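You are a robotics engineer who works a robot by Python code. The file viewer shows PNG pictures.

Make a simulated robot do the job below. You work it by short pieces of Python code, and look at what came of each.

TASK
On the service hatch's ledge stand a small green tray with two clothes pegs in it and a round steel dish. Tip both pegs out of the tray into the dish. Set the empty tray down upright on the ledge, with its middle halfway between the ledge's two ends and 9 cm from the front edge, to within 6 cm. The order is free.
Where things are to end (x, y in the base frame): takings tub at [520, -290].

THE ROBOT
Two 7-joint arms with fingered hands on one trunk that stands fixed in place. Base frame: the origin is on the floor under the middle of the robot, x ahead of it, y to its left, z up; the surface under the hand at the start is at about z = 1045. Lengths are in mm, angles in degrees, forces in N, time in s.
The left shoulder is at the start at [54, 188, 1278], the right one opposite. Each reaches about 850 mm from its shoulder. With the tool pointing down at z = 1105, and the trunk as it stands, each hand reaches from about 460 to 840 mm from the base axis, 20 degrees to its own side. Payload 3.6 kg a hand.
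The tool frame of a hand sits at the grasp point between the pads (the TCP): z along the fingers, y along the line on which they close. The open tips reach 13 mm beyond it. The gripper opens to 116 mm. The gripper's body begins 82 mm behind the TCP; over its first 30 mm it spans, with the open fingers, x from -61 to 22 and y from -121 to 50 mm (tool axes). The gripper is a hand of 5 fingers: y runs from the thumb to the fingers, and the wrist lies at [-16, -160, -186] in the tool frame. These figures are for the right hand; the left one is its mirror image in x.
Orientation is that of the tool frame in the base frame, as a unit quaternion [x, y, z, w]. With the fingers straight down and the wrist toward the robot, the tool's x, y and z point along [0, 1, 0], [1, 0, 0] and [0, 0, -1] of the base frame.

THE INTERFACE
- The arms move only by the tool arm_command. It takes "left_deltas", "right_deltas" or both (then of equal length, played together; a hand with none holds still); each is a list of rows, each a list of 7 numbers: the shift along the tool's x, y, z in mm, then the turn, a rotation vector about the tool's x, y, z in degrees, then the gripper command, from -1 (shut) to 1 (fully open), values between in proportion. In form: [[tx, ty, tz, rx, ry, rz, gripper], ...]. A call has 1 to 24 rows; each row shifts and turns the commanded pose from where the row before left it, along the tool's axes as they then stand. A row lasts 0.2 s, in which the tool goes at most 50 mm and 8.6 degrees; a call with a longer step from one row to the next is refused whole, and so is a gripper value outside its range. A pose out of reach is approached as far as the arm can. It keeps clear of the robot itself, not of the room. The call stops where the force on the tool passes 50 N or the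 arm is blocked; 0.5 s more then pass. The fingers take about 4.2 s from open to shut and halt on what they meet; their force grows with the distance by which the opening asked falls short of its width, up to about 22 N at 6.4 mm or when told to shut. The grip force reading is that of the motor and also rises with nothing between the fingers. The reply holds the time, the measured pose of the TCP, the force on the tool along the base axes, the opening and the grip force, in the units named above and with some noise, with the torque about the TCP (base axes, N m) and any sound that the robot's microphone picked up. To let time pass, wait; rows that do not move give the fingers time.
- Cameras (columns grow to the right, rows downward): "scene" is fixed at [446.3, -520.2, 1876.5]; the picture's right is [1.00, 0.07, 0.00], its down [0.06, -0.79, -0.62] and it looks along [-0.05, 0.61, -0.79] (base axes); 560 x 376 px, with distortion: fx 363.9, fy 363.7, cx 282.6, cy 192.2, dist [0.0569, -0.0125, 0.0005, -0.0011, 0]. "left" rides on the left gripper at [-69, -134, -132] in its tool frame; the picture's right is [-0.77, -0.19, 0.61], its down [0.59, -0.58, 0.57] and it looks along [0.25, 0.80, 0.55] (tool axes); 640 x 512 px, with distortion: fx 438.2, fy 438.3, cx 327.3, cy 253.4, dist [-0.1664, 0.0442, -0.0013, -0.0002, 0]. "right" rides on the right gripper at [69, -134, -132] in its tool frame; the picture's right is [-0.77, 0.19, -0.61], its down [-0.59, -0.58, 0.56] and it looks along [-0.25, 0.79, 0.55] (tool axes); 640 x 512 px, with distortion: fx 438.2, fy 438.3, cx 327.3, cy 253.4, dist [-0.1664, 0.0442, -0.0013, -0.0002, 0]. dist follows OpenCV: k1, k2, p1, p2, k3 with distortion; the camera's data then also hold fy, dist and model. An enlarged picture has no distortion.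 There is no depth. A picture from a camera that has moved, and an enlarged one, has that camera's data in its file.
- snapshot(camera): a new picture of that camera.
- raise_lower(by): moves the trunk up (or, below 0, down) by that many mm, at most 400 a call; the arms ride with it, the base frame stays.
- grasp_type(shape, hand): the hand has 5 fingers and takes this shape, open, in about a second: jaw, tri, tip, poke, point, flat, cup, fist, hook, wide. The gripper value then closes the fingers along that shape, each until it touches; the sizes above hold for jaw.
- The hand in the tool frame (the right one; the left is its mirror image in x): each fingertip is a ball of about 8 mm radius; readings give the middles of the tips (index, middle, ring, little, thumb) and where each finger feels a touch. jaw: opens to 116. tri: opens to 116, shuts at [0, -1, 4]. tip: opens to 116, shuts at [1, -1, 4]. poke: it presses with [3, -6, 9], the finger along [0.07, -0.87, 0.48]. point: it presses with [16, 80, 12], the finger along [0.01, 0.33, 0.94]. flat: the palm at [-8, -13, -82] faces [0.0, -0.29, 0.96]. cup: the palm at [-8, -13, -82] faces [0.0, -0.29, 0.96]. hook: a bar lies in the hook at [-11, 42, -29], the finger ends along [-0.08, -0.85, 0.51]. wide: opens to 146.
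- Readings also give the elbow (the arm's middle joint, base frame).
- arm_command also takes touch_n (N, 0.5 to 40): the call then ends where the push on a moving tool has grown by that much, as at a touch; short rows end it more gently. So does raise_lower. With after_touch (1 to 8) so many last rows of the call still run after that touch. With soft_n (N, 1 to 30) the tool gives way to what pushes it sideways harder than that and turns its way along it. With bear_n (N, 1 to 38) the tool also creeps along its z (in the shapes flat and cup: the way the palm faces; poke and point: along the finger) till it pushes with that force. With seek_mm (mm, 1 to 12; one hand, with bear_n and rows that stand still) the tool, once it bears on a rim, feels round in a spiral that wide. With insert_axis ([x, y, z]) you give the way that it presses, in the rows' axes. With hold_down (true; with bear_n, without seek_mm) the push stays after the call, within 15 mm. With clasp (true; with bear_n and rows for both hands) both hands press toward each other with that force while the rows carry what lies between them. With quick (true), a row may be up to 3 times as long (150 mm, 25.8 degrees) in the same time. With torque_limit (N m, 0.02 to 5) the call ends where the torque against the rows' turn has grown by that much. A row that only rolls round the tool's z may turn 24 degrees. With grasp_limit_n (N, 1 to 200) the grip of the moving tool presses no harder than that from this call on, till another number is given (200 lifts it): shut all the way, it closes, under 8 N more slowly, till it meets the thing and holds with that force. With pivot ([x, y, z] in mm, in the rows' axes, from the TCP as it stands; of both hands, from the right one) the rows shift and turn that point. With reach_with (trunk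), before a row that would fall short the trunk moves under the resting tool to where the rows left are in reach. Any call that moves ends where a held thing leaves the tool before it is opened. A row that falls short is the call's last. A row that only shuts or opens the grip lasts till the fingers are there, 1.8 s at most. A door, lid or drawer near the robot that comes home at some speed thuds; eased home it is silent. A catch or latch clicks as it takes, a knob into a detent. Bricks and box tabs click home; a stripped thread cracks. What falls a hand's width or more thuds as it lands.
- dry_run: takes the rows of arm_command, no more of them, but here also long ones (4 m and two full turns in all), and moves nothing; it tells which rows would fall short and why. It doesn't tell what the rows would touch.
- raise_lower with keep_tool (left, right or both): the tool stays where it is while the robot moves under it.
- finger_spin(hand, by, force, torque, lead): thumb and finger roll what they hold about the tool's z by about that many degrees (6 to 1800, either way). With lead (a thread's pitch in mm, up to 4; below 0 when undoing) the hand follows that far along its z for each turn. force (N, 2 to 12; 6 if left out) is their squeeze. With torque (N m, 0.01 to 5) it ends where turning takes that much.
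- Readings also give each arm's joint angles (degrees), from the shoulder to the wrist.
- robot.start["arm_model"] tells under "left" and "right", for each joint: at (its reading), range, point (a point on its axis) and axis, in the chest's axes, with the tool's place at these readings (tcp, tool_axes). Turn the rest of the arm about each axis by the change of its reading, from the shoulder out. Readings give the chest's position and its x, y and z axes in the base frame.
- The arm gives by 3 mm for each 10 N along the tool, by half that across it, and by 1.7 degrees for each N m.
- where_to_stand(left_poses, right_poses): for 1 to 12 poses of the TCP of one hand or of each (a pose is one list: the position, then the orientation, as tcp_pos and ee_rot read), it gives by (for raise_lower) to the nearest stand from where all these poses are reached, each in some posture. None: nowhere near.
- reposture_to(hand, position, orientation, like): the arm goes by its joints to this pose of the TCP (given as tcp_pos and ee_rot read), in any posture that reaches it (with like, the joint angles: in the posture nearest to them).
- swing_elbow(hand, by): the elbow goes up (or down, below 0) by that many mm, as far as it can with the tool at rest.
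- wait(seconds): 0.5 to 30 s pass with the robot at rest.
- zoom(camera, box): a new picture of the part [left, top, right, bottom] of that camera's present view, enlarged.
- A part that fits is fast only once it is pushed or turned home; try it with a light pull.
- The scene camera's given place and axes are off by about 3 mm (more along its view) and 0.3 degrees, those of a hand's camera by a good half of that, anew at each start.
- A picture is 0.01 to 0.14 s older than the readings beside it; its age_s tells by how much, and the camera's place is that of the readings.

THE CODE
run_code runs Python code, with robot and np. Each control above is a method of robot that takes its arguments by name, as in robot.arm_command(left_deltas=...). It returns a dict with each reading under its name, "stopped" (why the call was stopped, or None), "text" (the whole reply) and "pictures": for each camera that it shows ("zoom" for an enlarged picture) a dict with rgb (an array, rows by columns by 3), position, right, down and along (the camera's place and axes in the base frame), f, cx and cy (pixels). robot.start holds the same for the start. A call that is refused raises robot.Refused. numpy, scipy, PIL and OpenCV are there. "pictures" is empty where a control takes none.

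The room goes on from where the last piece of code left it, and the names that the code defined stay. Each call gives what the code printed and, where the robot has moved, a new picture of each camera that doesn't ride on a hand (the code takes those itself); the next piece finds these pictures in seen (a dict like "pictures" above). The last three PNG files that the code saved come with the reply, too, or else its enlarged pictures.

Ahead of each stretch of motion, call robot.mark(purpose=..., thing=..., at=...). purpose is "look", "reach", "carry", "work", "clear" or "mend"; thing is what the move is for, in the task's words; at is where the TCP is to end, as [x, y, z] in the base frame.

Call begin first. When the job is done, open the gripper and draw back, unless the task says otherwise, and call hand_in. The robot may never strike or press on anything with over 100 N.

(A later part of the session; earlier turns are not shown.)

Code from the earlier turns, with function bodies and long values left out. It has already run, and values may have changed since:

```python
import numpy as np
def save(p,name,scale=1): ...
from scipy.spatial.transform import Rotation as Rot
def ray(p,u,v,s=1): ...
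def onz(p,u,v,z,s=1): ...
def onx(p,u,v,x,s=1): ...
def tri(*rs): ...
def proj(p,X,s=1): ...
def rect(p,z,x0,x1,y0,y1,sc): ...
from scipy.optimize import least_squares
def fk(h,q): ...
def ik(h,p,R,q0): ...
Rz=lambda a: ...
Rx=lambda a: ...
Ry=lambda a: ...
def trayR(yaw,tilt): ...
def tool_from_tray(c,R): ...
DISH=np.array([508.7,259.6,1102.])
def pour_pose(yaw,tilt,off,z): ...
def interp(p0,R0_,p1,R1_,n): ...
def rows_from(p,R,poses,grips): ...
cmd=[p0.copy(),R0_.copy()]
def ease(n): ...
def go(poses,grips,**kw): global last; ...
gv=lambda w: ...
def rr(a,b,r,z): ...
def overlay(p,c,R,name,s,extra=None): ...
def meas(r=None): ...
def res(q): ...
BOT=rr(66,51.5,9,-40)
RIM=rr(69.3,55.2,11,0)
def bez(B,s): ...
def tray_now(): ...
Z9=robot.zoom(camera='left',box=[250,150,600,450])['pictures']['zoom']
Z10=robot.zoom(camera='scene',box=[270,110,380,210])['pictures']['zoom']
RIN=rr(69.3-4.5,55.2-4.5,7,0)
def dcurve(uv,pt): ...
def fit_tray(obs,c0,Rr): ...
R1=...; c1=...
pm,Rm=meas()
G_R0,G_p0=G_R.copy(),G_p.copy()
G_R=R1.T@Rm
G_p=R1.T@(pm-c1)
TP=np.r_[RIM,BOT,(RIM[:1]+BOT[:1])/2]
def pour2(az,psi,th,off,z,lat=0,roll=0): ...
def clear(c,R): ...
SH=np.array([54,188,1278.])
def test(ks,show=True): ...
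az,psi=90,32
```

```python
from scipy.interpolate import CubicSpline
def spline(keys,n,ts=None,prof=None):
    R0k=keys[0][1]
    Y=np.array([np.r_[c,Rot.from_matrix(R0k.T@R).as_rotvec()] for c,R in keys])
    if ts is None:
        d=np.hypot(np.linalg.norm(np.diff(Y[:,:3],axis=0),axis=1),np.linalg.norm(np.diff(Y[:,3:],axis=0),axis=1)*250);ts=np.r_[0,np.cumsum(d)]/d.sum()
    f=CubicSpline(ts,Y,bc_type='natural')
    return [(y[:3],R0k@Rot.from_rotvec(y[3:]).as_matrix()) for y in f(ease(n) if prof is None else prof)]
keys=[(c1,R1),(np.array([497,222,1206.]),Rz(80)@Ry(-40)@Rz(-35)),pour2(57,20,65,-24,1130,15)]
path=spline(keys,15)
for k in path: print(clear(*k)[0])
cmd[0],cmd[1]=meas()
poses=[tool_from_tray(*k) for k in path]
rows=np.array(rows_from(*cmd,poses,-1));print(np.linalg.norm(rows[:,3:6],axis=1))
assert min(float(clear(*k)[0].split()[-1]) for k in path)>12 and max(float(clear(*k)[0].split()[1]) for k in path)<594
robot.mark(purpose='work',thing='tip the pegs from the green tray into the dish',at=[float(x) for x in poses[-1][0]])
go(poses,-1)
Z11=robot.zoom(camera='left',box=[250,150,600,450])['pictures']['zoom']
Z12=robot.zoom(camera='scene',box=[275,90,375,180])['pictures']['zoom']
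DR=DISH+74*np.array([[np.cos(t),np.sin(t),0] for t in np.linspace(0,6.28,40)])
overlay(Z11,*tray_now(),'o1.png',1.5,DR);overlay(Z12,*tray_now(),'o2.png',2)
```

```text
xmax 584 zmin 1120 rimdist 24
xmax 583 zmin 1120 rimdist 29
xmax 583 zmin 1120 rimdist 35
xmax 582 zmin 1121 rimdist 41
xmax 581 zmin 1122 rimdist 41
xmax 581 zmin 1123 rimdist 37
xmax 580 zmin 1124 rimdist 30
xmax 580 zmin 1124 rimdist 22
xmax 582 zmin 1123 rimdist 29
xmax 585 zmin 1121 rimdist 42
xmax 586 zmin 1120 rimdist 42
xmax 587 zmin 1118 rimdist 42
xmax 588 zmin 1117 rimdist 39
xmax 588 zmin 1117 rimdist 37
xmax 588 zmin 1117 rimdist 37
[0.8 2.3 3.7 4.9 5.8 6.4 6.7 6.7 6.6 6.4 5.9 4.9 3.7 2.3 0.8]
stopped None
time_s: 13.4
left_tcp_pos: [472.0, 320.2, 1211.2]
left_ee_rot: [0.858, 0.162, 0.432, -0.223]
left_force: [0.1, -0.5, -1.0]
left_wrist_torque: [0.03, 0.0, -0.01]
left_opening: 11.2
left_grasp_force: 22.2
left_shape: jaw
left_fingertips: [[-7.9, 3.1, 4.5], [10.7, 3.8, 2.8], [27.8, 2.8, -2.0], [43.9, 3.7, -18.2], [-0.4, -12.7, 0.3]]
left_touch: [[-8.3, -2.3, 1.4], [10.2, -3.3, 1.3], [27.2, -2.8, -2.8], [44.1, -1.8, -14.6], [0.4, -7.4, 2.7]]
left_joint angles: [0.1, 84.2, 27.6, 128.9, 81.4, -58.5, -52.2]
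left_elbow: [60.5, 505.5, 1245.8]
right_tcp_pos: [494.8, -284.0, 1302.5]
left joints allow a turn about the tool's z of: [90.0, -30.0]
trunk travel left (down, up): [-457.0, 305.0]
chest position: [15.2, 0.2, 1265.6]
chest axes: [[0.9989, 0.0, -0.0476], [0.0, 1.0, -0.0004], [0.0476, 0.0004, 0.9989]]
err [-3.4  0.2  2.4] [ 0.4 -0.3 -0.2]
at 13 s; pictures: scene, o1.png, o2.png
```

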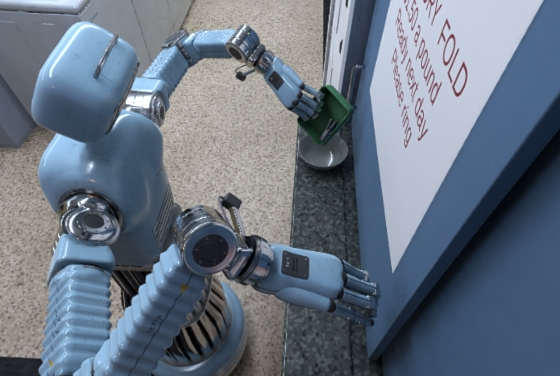

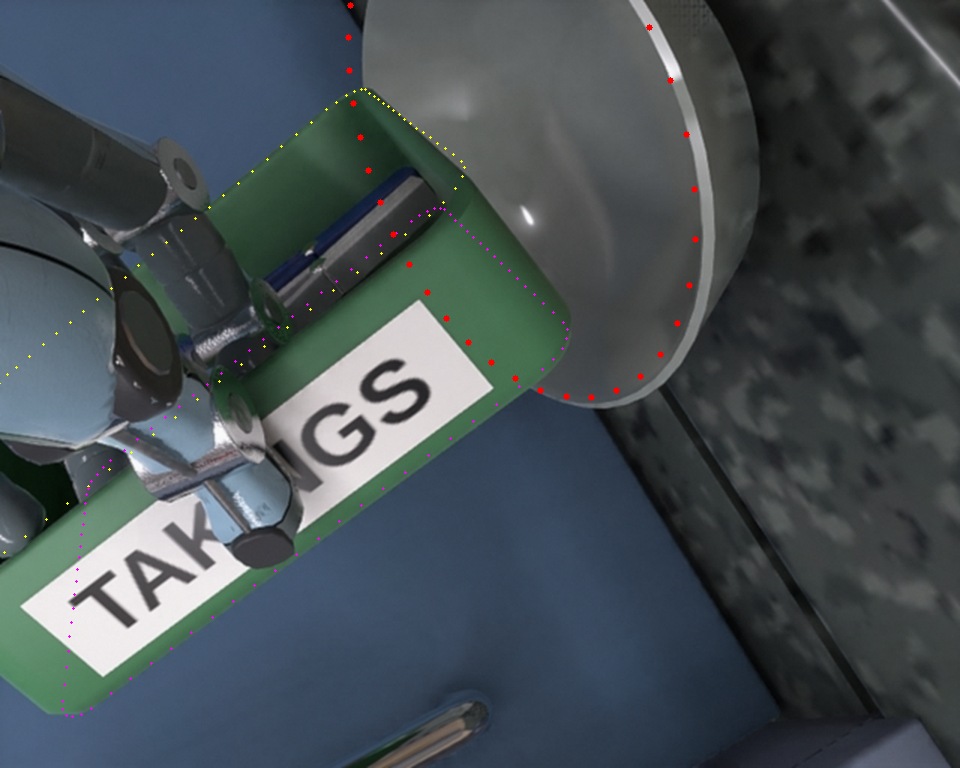

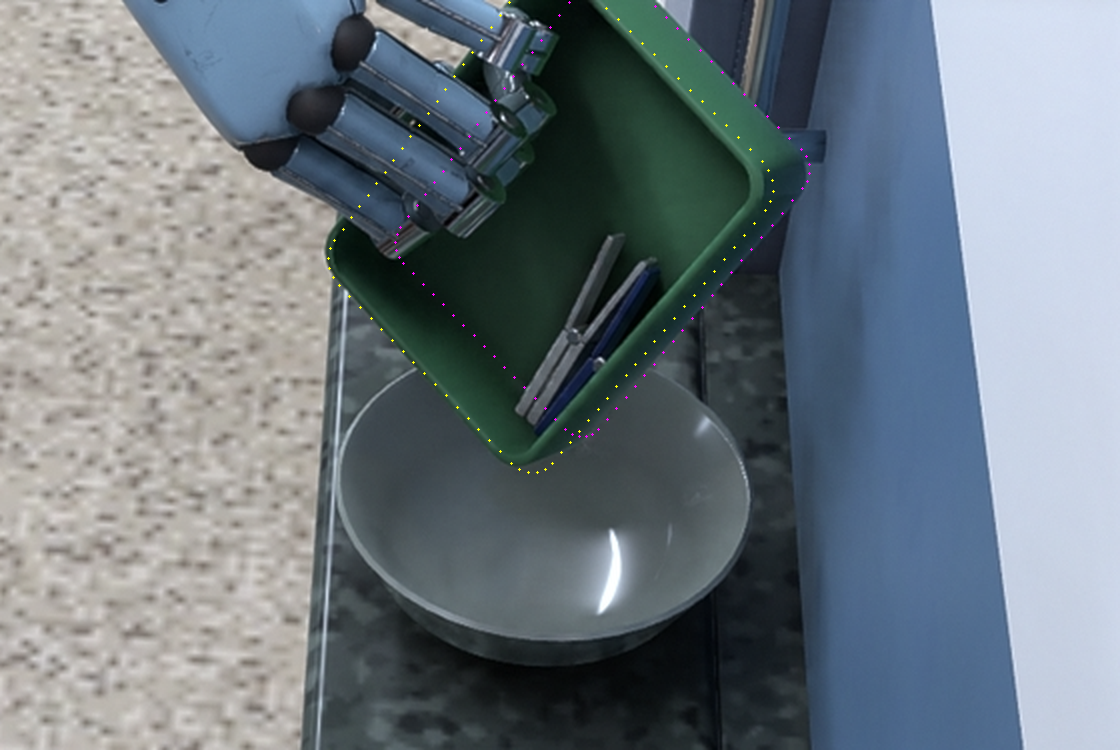

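```python
k0=path[-1]
keys=[k0,pour2(47,12,82,8,1116,22),pour2(43,8,98,23,1108,24),pour2(43,6,124,22,1106,24)]
path2=spline(keys,18)
print([clear(*k)[0] for k in path2[::2]])
poses=[tool_from_tray(*k) for k in path2]
rows=rows_from(*cmd,poses,-1);print(np.linalg.norm(np.array(rows)[:,3:6],axis=1))
t=robot.dry_run(left_deltas=rows)['text'];print(t)
assert t.startswith('every row') and min(float(clear(*k)[0].split()[-1]) for k in path2)>=10 and max(float(clear(*k)[0].split()[1]) for k in path2)<594
robot.mark(purpose='work',thing='tip the pegs from the green tray into the dish',at=[float(x) for x in poses[-1][0]])
go(poses,-1)
Z13=robot.snapshot(camera='left')['pictures']['left']
Z14=robot.zoom(camera='scene',box=[275,90,375,180])['pictures']['zoom']
save(Z13,'o1.png',1.5);save(Z14,'o2.png',2)
```

```text
['xmax 588 zmin 1116 rimdist 36', 'xmax 588 zmin 1115 rimdist 34', 'xmax 587 zmin 1114 rimdist 29', 'xmax 582 zmin 1114 rimdist 24', 'xmax 572 zmin 1110 rimdist 19', 'xmax 567 zmin 1106 rimdist 15', 'xmax 565 zmin 1105 rimdist 12', 'xmax 562 zmin 1105 rimdist 11', 'xmax 560 zmin 1106 rimdist 11']
[0.5 1.4 2.3 3.2 3.9 4.6 5.1 5.4 5.6 5.5 5.3 4.9 4.4 3.8 3.1 2.3 1.4 0.5]
every row is in reach
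left fingertips at the last pose, as now bent (base frame): [[458.0, 310.0, 1177.0], [453.0, 300.0, 1191.0], [444.0, 289.0, 1202.0], [427.0, 274.0, 1208.0], [445.0, 317.0, 1187.0]]
stopped None
time_s: 17.3
left_tcp_pos: [451.4, 306.5, 1183.0]
left_ee_rot: [0.509, -0.002, 0.794, -0.332]
left_force: [-0.1, 0.4, -0.6]
left_wrist_torque: [0.04, -0.03, -0.01]
left_opening: 10.5
left_grasp_force: 21.8
left_shape: jaw
left_fingertips: [[-7.9, 3.1, 4.5], [10.7, 3.8, 2.8], [27.8, 2.8, -2.0], [44.6, 3.5, -17.5], [-0.4, -12.7, 0.3]]
left_touch: [[-8.5, -1.0, 2.4], [8.8, -3.4, 1.1], [28.0, -3.5, -3.2], [43.7, -1.1, -15.2], [0.4, -6.3, 2.5]]
left_joint angles: [-24.1, 52.6, 18.5, 137.9, 52.7, -11.7, -119.1]
left_elbow: [-57.3, 444.8, 1096.6]
right_tcp_pos: [494.8, -284.1, 1302.5]
left joints allow a turn about the tool's z of: [10.0, -260.0]
trunk travel left (down, up): [-457.0, 305.0]
chest position: [15.1, 0.1, 1265.6]
chest axes: [[0.9989, 0.0, -0.0475], [0.0, 1.0, -0.0003], [0.0475, 0.0003, 0.9989]]
err [-3.9 -1.7  3.6] [0.1 0.1 0.2]
at 17 s; pictures: scene, o1.png, o2.png
```

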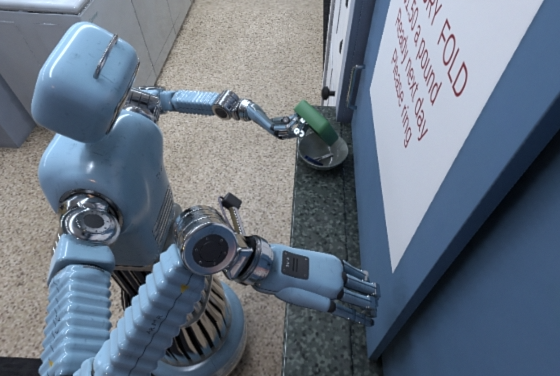

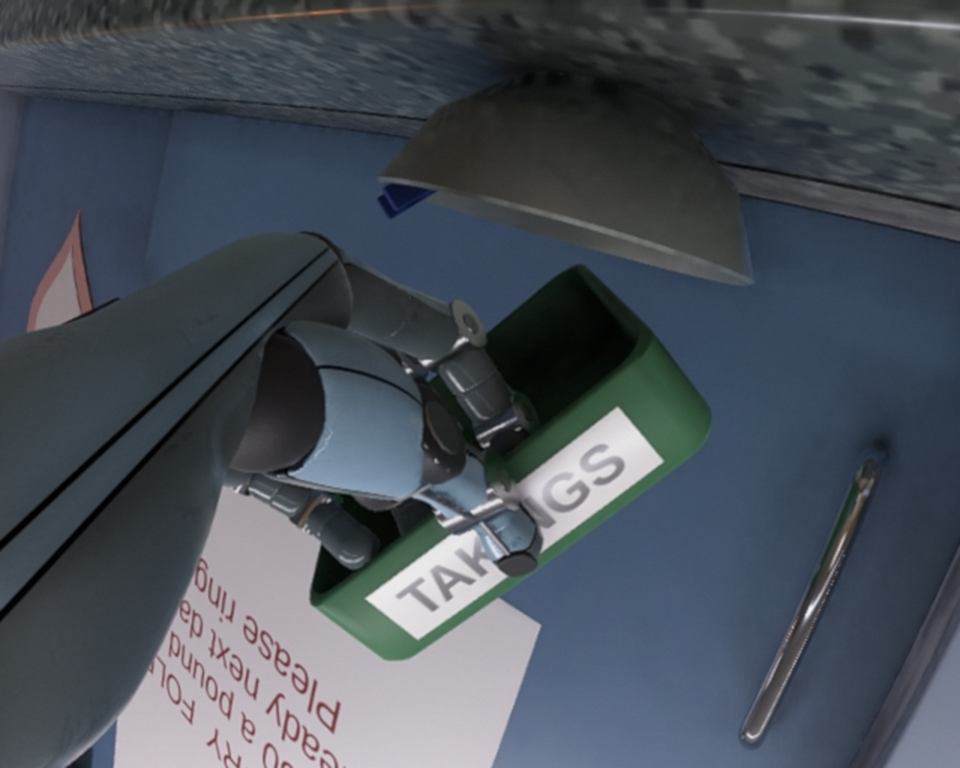

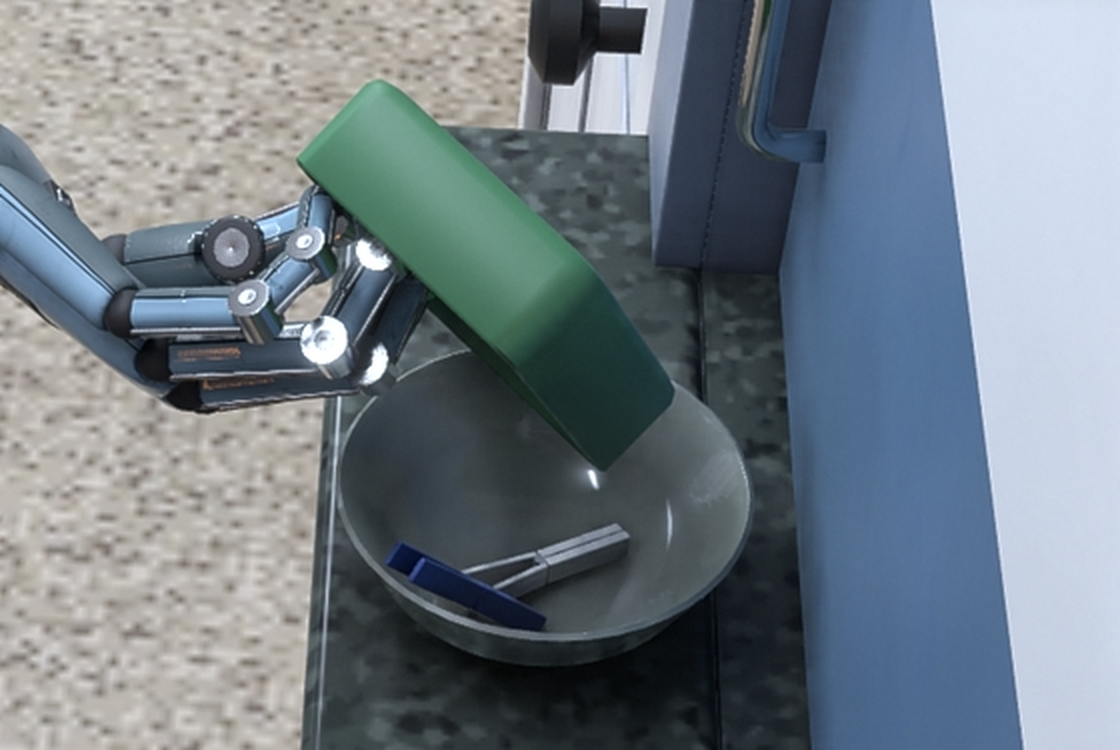

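```python
Z15=robot.zoom(camera='scene',box=[290,125,360,175])['pictures']['zoom']
Z16=robot.zoom(camera='left',box=[230,80,350,176])['pictures']['zoom']
save(Z15,'o1.png',2);save(Z16,'o2.png',1.5)
print(tri(ray(Z14,420,560,2),ray(Z13,388,216,1.5)),tri(ray(Z14,399,543,2),ray(Z13,388,216,1.5)))
```

```text
(array([ 466.4,  213.6, 1109.3]), [0.7, 0.7]) (array([ 459. ,  221.4, 1109.3]), [0.8, 0.8])
at 17 s; pictures: o1.png, o2.png
```

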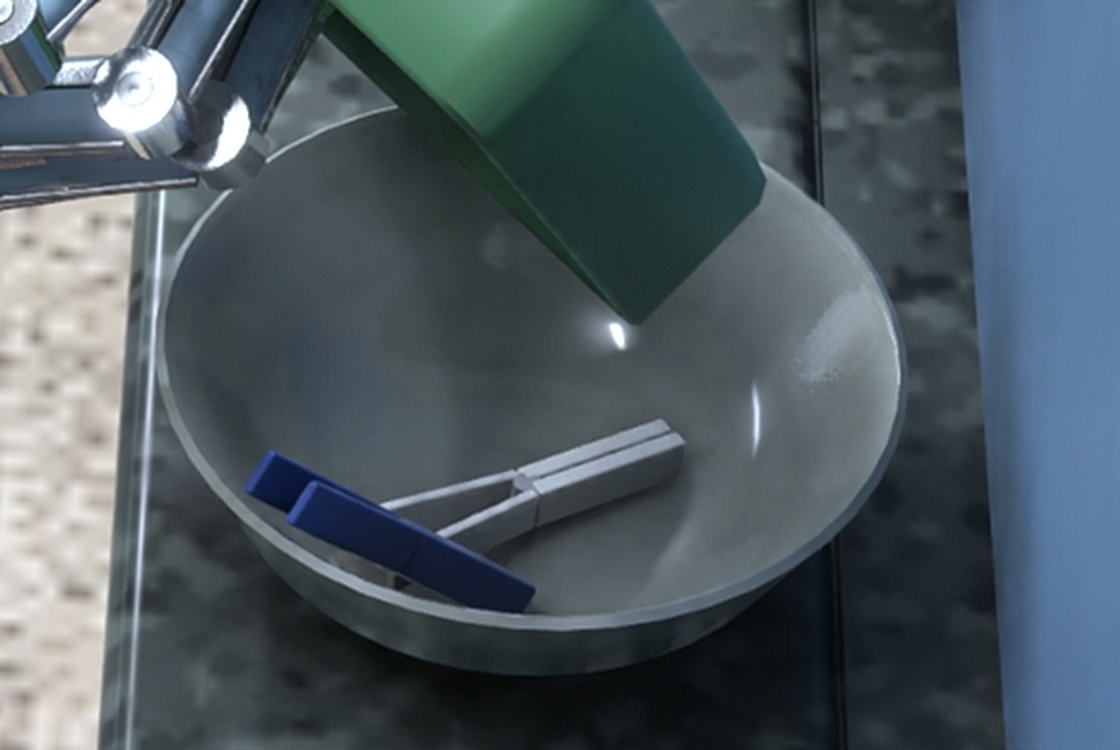

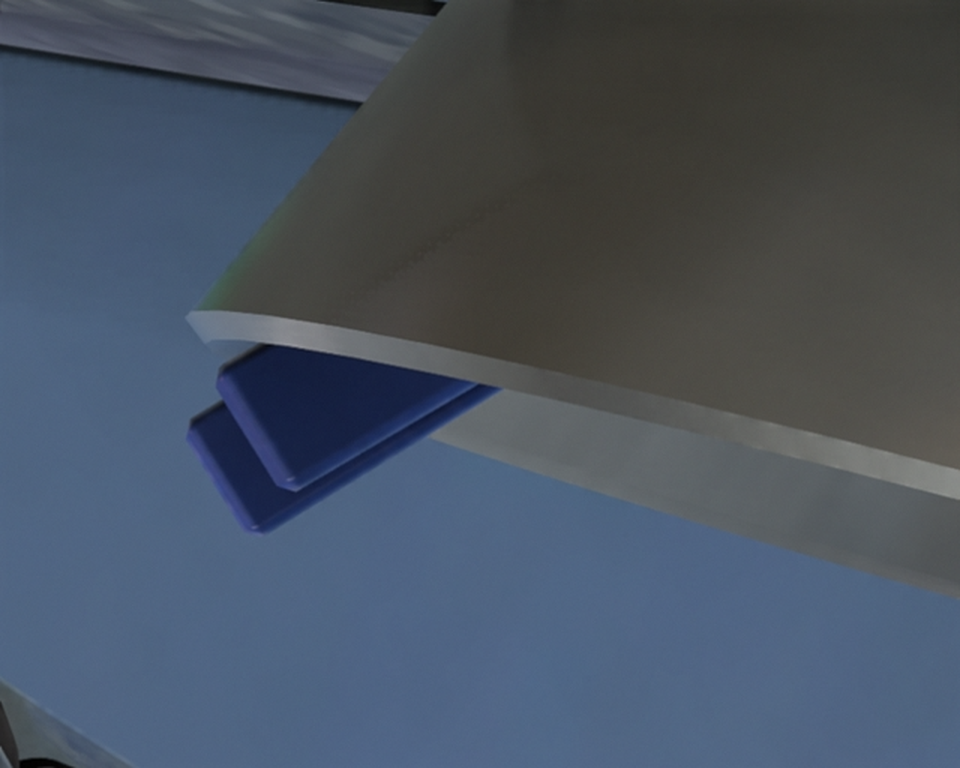

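```python
def trap(n,a=0.25):
    t=(np.arange(n)+0.5)/n;v=np.minimum(1,np.minimum(t,1-t)/a);v=np.sin(v*np.pi/2);return np.cumsum(v)/v.sum()
keys=[path2[-1],pour2(44,4,90,12,1132,21),(np.array([499,243,1206.]),trayR(45,45)),(np.array([499,140,1175.]),trayR(51,0))]
path3=spline(keys,19,prof=trap(19))
B=[keys[-1][0],np.array([500,-20,1165.]),np.array([514,-285,1165.]),np.array([517,-290,1103.])]
path4=[(bez(B,s),trayR(51+17*s,0)) for s in ease(16)]
print([clear(*k)[0] for k in path3[::2]+path4[::3]+path4[-1:]])
P3=[tool_from_tray(*k) for k in path3];P4=[tool_from_tray(*k) for k in path4]
rows=np.array(rows_from(*cmd,P3+P4,-1));print(np.linalg.norm(rows[:,3:6],axis=1).max(),np.linalg.norm(rows[:,:3],axis=1).max())
t=robot.dry_run(left_deltas=rows_from(*cmd,(P3+P4)[::2],-1))['text'];print(t)
pegd=min(np.linalg.norm(c+TP@R.T-[462,217,1110],axis=1).min() for c,R in path3+path4);print('peg',pegd)
assert t.startswith('every row') and pegd>14 and max(float(clear(*k)[0].split()[1]) for k in path3+path4)<594 and np.linalg.norm(rows[:,:3],axis=1).max()<50 and np.linalg.norm(rows[:,3:6],axis=1).max()<8.6
robot.mark(purpose='carry',thing='empty green tray',at=[float(x) for x in tool_from_tray(np.array([518,-290,1086.]),trayR(68,0))[0]])
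go(P3,-1)
if last['stopped'] is None: go(P4,-1)
Z17=robot.zoom(camera='left',box=[250,150,600,450])['pictures']['zoom']
Z18=robot.zoom(camera='scene',box=[270,290,390,376])['pictures']['zoom']
overlay(Z17,*tray_now(),'o1.png',1.5);overlay(Z18,*tray_now(),'o2.png',2);print(tray_now()[0])
```

```text
['xmax 560 zmin 1107 rimdist 12', 'xmax 564 zmin 1114 rimdist 19', 'xmax 566 zmin 1127 rimdist 31', 'xmax 577 zmin 1135 rimdist 38', 'xmax 584 zmin 1133 rimdist 37', 'xmax 585 zmin 1131 rimdist 34', 'xmax 585 zmin 1130 rimdist 28', 'xmax 582 zmin 1131 rimdist 40', 'xmax 581 zmin 1133 rimdist 38', 'xmax 581 zmin 1135 rimdist 33', 'xmax 581 zmin 1135 rimdist 33', 'xmax 581 zmin 1131 rimdist 51', 'xmax 584 zmin 1123 rimdist 188', 'xmax 589 zmin 1105 rimdist 327', 'xmax 591 zmin 1077 rimdist 387', 'xmax 591 zmin 1063 rimdist 394', 'xmax 591 zmin 1063 rimdist 394']
8.515346295951847 54.24992697165181
every row is in reach
left fingertips at the last pose, as now bent (base frame): [[471.0, -285.0, 1084.0], [479.0, -268.0, 1085.0], [486.0, -253.0, 1090.0], [490.0, -236.0, 1105.0], [461.0, -270.0, 1082.0]]
peg 22.826998459966845
Traceback (most recent call last):
  File "code19", line 13, in <module>
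    assert t.startswith('every row') and pegd>14 and max(float(clear(*k)[0].split()[1]) for k in path3+path4)<594 and np.linalg.norm(rows[:,:3],axis=1).max()<50 and np.linalg.norm(rows[:,3:6],axis=1).max()<8.6
           ^^^^^^^^^^^^^^^^^^^^^^^^^^^^^^^^^^^^^^^^^^^^^^^^^^^^^^^^^^^^^^^^^^^^^^^^^^^^^^^^^^^^^^^^^^^^^^^^^^^^^^^^^^^^^^^^^^^^^^^^^^^^^^^^^^^^^^^^^^^^^^^^^^^^^^^^^^^^^^^^^^^^^^^^^^^^^^^^^^^^^^^^^^^^^^^^^^^^^^
AssertionError
at 17 s; pictures: scene
```

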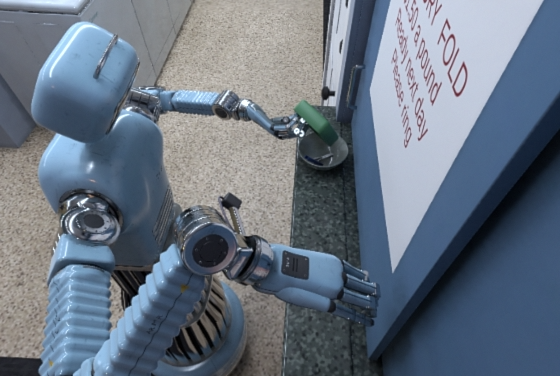

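```python
path3=spline(keys,20,prof=trap(20))
path4=[(bez(B,s),trayR(51+17*s,0)) for s in ease(19)]
P3=[tool_from_tray(*k) for k in path3];P4=[tool_from_tray(*k) for k in path4]
rows=np.array(rows_from(*cmd,P3+P4,-1))
assert np.linalg.norm(rows[:,:3],axis=1).max()<50 and np.linalg.norm(rows[:,3:6],axis=1).max()<8.6
robot.mark(purpose='carry',thing='empty green tray',at=[float(x) for x in tool_from_tray(np.array([518,-290,1086.]),trayR(68,0))[0]])
go(P3,-1)
if last['stopped'] is None: go(P4,-1)
Z17=robot.zoom(camera='left',box=[250,150,600,450])['pictures']['zoom']
Z18=robot.zoom(camera='scene',box=[270,290,390,376])['pictures']['zoom']
overlay(Z17,*tray_now(),'o1.png',1.5);overlay(Z18,*tray_now(),'o2.png',2);print(tray_now()[0])
```

```text
stopped None
time_s: 21.7
left_tcp_pos: [458.4, 168.0, 1158.9]
left_ee_rot: [0.91, 0.381, 0.064, 0.147]
left_force: [-0.3, 0.2, -0.7]
left_wrist_torque: [0.05, 0.02, 0.04]
left_opening: 10.2
left_grasp_force: 22.0
left_shape: jaw
left_fingertips: [[-7.9, 3.1, 4.5], [10.7, 3.8, 2.8], [27.6, 1.9, -2.4], [45.3, 3.2, -17.0], [-0.4, -12.7, 0.3]]
left_touch: [[-9.1, -2.0, 1.9], [9.9, -2.9, 0.9], [26.5, -2.5, -3.3], [44.8, -1.6, -15.2], [0.8, -7.4, 3.5]]
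left_joint angles: [13.6, 68.1, 6.6, 129.2, 85.7, -50.3, -2.6]
left_elbow: [107.7, 478.9, 1159.1]
right_tcp_pos: [495.0, -284.1, 1302.4]
left joints allow a turn about the tool's z of: [180.0, -20.0]
trunk travel left (down, up): [-457.0, 305.0]
chest position: [15.4, 0.1, 1265.6]
chest axes: [[0.9989, 0.0, -0.0477], [0.0, 1.0, -0.0003], [0.0477, 0.0003, 0.9989]]
err [-1.9 -0.5  1.8] [-0.1  0.2 -0.3]
stopped None
time_s: 25.7
left_tcp_pos: [472.4, -274.7, 1087.0]
left_ee_rot: [0.845, 0.511, 0.084, 0.136]
left_force: [0.2, -0.3, -1.1]
left_wrist_torque: [0.01, 0.03, -0.01]
left_opening: 12.2
left_grasp_force: 21.7
left_shape: jaw
left_fingertips: [[-8.1, 3.4, 3.4], [10.6, 2.7, 2.1], [27.6, 1.9, -2.4], [44.0, 3.2, -18.1], [0.5, -11.3, 0.1]]
left_touch: [[-7.8, 0.1, 2.2], [10.8, -3.0, 1.1], [26.8, -4.2, -4.1], [43.8, -2.5, -15.2], [-0.9, -7.0, 3.0]]
left_joint angles: [63.6, -0.8, -59.8, 100.0, -2.0, -83.6, 61.1]
left_elbow: [309.2, 109.0, 1113.9]
right_tcp_pos: [494.0, -283.7, 1302.6]
left joints allow a turn about the tool's z of: [60.0, -30.0]
trunk travel left (down, up): [-457.0, 305.0]
chest position: [15.3, -0.4, 1265.7]
chest axes: [[0.9989, 0.0, -0.0476], [0.0, 1.0, 0.0001], [0.0476, -0.0001, 0.9989]]
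err [ 0.7 -0.6  1.9] [ 0.   0.1 -0.2]
[ 517.8 -290.5 1104.9]
at 26 s; pictures: scene, o1.png, o2.png
```

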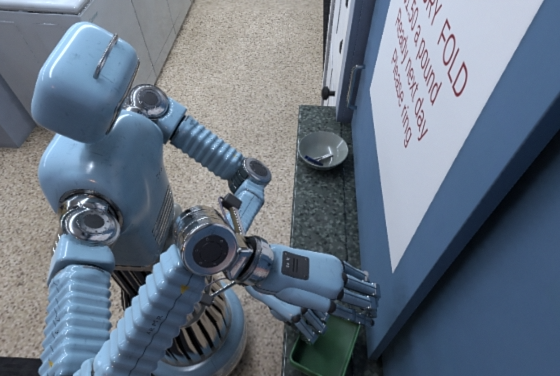

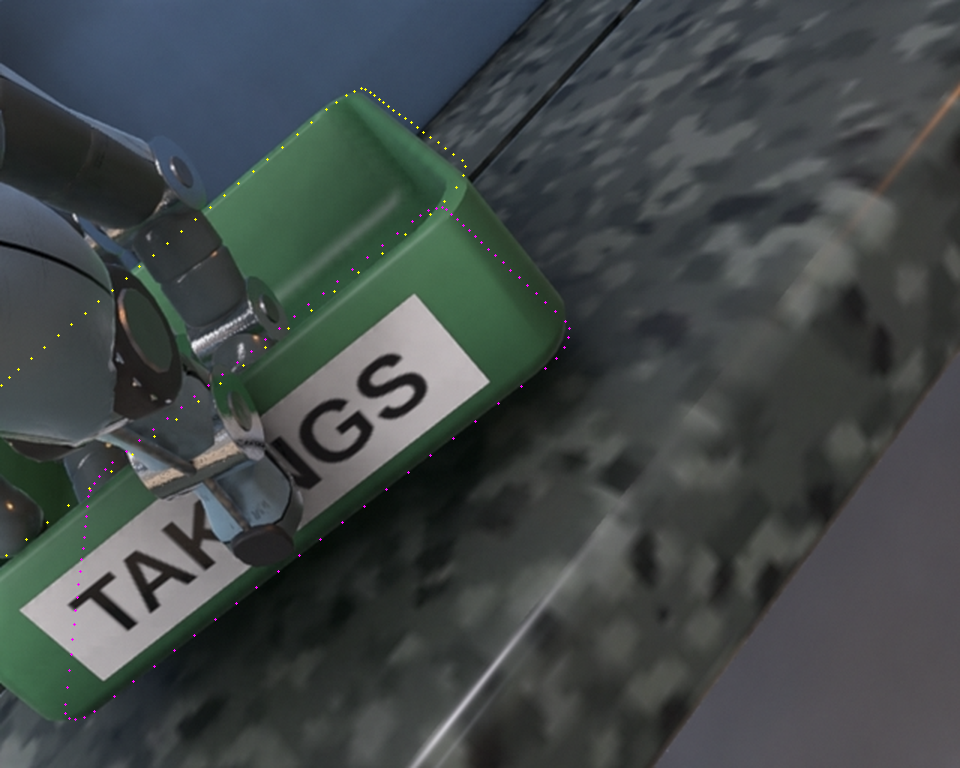

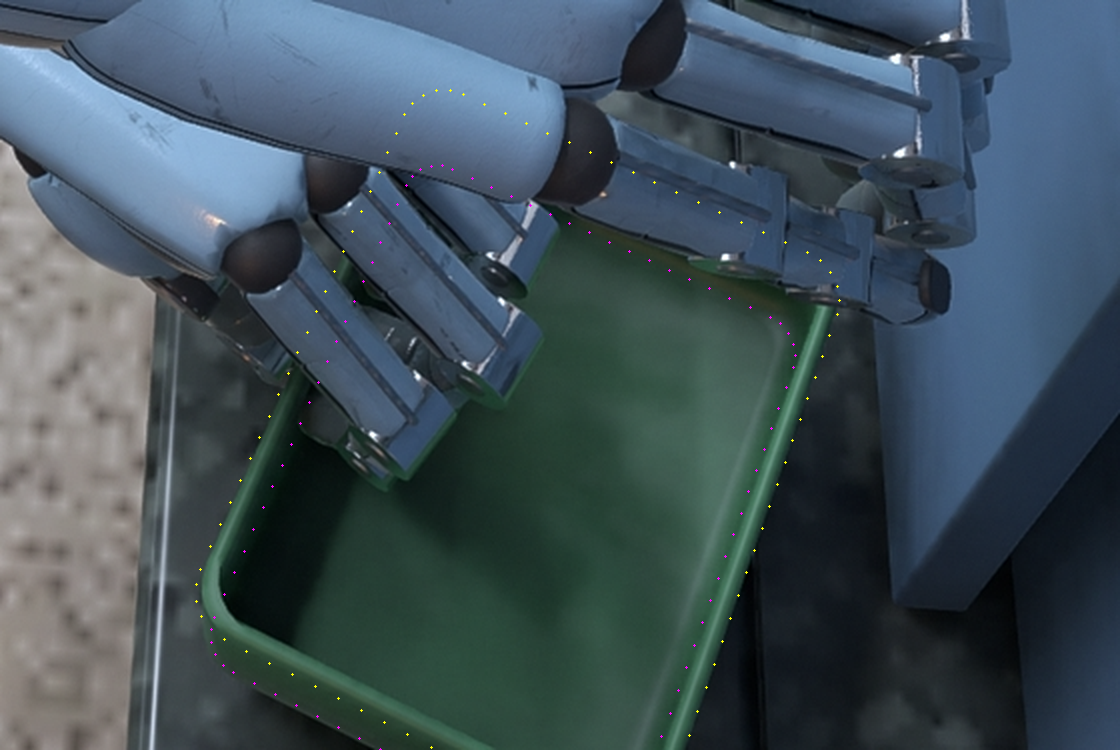

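```python
a,Ra=cmd[0].copy(),cmd[1].copy()
poses=[(a+np.array([min(1.5,d/8),0,-d]),Ra) for d in (4,9,13,16,18,20,22,24)]
robot.mark(purpose='carry',thing='empty green tray',at=[474.,-275.,1068.])
go(poses,-1,touch_n=2.5)
Z17=robot.zoom(camera='left',box=[250,150,600,450])['pictures']['zoom']
overlay(Z17,*tray_now(),'o1.png',1.5);print(tray_now()[0])
```

```text
stopped stopped in row 6 (left hand): the force on the tool changed by as much as was asked; the commanded pose now lies on the row's line, as far along as the tool got
time_s: 27.4
left_tcp_pos: [472.8, -275.6, 1070.1]
left_ee_rot: [0.845, 0.51, 0.084, 0.136]
left_force: [1.3, -0.1, -0.7]
left_wrist_torque: [0.04, 0.04, 0.03]
left_opening: 12.3
left_grasp_force: 21.9
left_shape: jaw
left_fingertips: [[-8.1, 3.4, 3.4], [10.6, 2.7, 2.1], [27.6, 1.9, -2.4], [44.0, 3.2, -18.1], [0.5, -11.3, 0.1]]
left_touch: [[-7.3, -0.6, 2.0], [10.6, -2.7, 1.4], [26.7, -4.3, -3.4], [43.5, -1.5, -15.4], [0.2, -6.6, 2.9]]
left_joint angles: [62.0, -0.8, -61.2, 98.9, -3.5, -81.8, 61.8]
left_elbow: [307.2, 108.7, 1109.6]
right_tcp_pos: [493.8, -283.6, 1302.6]
left joints allow a turn about the tool's z of: [50.0, -30.0]
trunk travel left (down, up): [-457.0, 305.0]
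chest position: [15.2, -0.4, 1265.7]
chest axes: [[0.9989, 0.0, -0.0475], [0.0, 1.0, 0.0], [0.0475, 0.0, 0.9989]]
stopped in row 6 (left hand): the force on the tool changed by as much as was asked; the commanded pose now lies on the row's line, as far along as the tool got
err [-0.4 -1.5  9. ] [-0.   0.1 -0.1]
[ 518.2 -291.4 1088. ]
at 27 s; pictures: scene, o1.png
```

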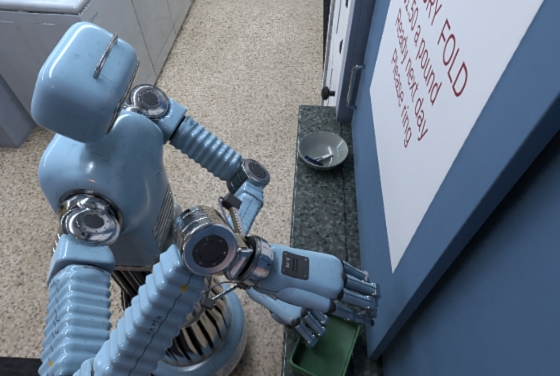

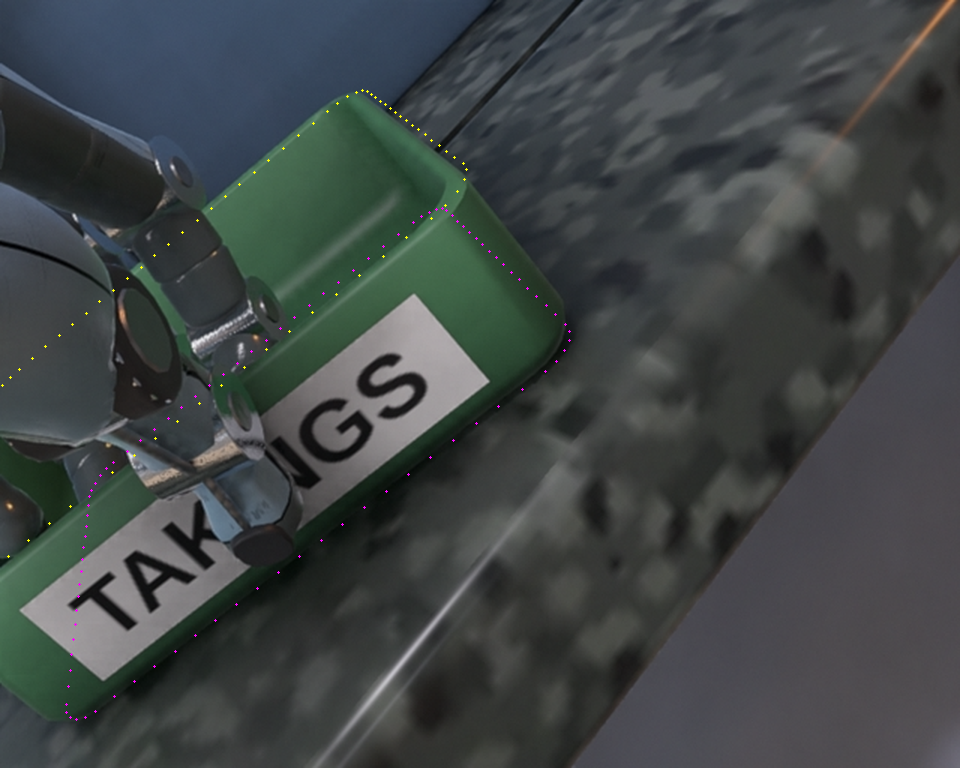

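```python
a,Ra=cmd[0].copy(),cmd[1].copy()
end=np.array([455,-40,1185.]);Re=trayR(45,0)@G_R0
rv=Rot.from_matrix(Ra.T@Re).as_rotvec()
B=[a,a+[0,0,95],np.array([460,-200,1150.]),end]
poses=[(bez(B,s),Ra@Rot.from_rotvec(rv*s*s).as_matrix()) for s in ease(14)]
print(np.array([p for p,_ in poses]))
grips=[gv(30)]*2+[gv(30)]*3+[1]*11
t=robot.dry_run(left_deltas=rows_from(a,Ra,[(a,Ra)]*2+poses,grips))['text'];print(t);assert t.startswith('every row')
robot.mark(purpose='clear',thing='empty green tray',at=[float(x) for x in end])
go([(a,Ra)]*2+poses,grips)
Z19=robot.zoom(camera='scene',box=[290,125,360,175])['pictures']['zoom']
Z20=robot.zoom(camera='scene',box=[270,290,390,376])['pictures']['zoom']
L2=robot.snapshot(camera='left')['pictures']['left']
save(Z19,'o0.png',2);overlay(Z20,np.array([520,-290,1086.]),trayR(68,0),'o1.png',2);overlay(L2,np.array([520,-290,1086.]),trayR(68,0),'o2.png',1.5)
```

```text
[[ 472.8 -275.6 1073.6]
 [ 472.7 -275.  1083.4]
 [ 472.4 -272.9 1097.5]
 [ 471.6 -267.5 1113.1]
 [ 470.2 -257.2 1127.9]
 [ 468.2 -240.8 1140.4]
 [ 465.8 -217.8 1150. ]
 [ 463.2 -188.8 1157.5]
 [ 460.7 -155.8 1163.7]
 [ 458.5 -121.4 1169.5]
 [ 456.9  -89.4 1175.1]
 [ 455.8  -63.1 1180.1]
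 [ 455.2  -46.  1183.7]
 [ 455.   -40.  1185. ]]
every row is in reach
left fingertips at the last pose, as now bent (base frame): [[451.0, -49.0, 1185.0], [463.0, -36.0, 1186.0], [474.0, -22.0, 1189.0], [484.0, -9.0, 1205.0], [446.0, -32.0, 1183.0]]
stopped None
time_s: 31.8
left_tcp_pos: [454.7, -41.1, 1186.1]
left_ee_rot: [0.917, 0.384, 0.042, 0.098]
left_force: [0.5, -0.3, -0.2]
left_wrist_torque: [-0.02, 0.0, 0.02]
left_opening: 106.5
left_grasp_force: 0.1
left_shape: jaw
left_fingertips: [[-8.7, 65.7, 3.6], [10.5, 66.0, 4.2], [28.1, 65.9, 0.4], [43.8, 65.0, -19.1], [0.1, -67.8, 4.6]]
left_joint angles: [57.2, 41.3, -28.4, 132.9, 50.9, -79.6, 37.0]
left_elbow: [304.1, 340.1, 1164.0]
right_tcp_pos: [493.8, -283.4, 1302.8]
left joints allow a turn about the tool's z of: [130.0, -40.0]
trunk travel left (down, up): [-457.0, 305.0]
chest position: [15.2, -0.0, 1265.8]
chest axes: [[0.9989, 0.0, -0.0474], [-0.0001, 1.0, -0.0002], [0.0474, 0.0002, 0.9989]]
err [-0.3 -1.1  1.1] [-0.2  0.2 -0.4]
at 32 s; pictures: scene, o0.png, o1.png, o2.png
```

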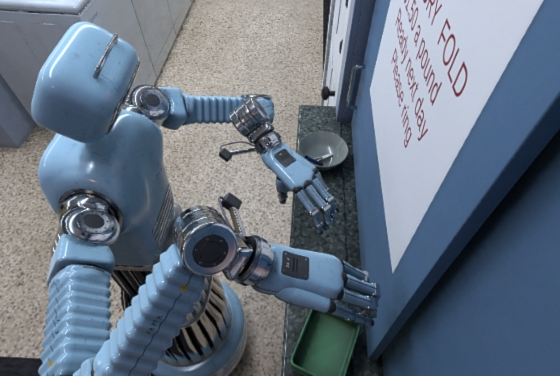

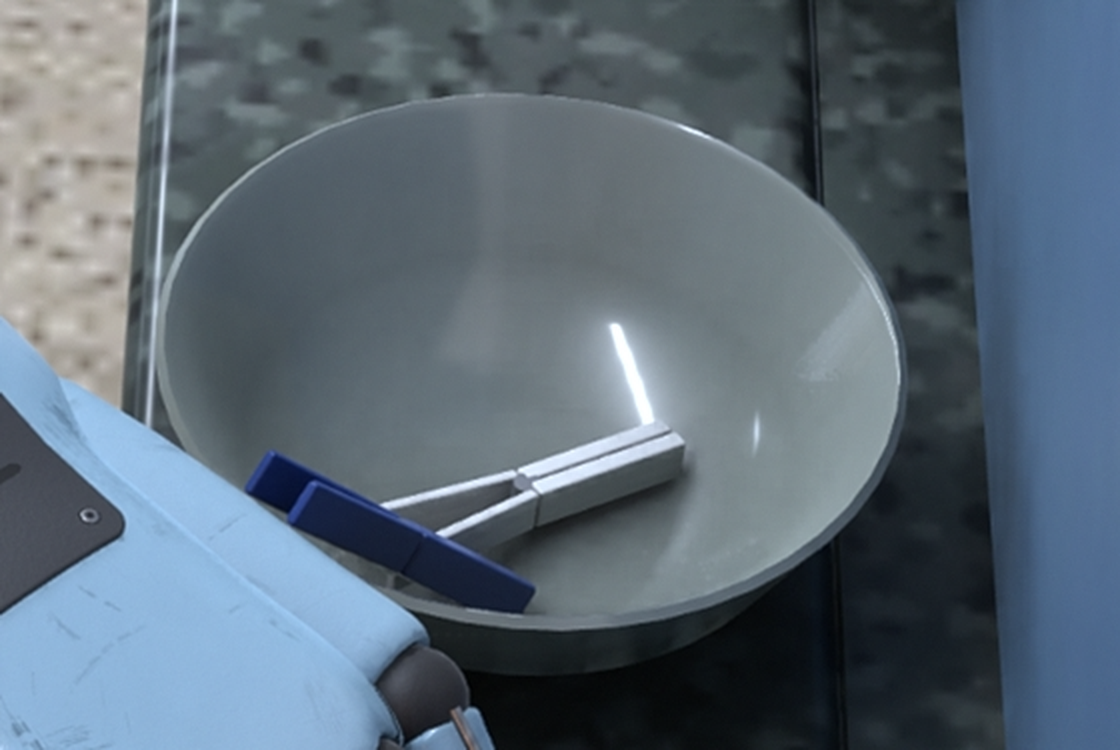

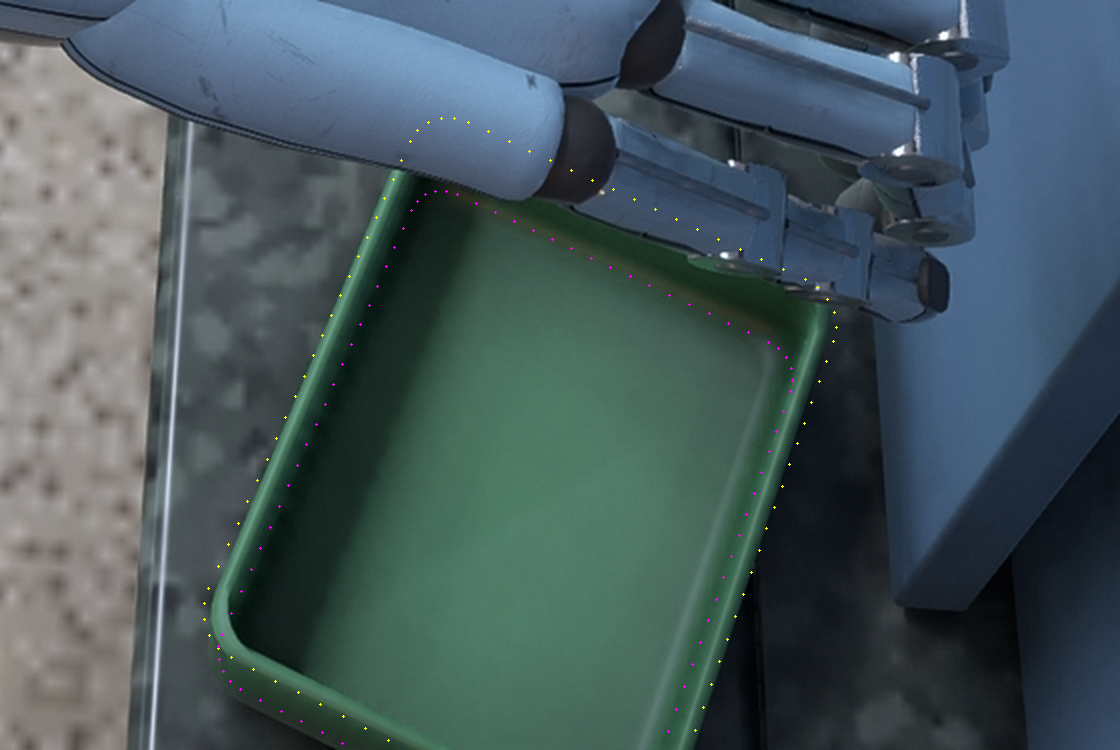

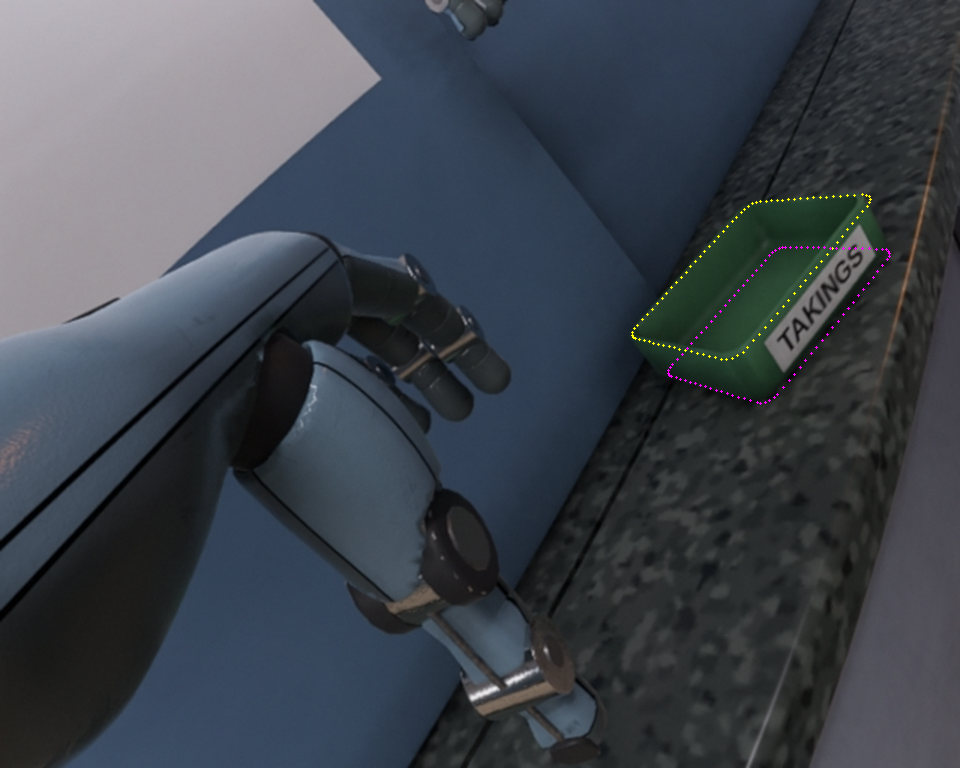

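Request:
hand_in()

```text
Handed in.
```

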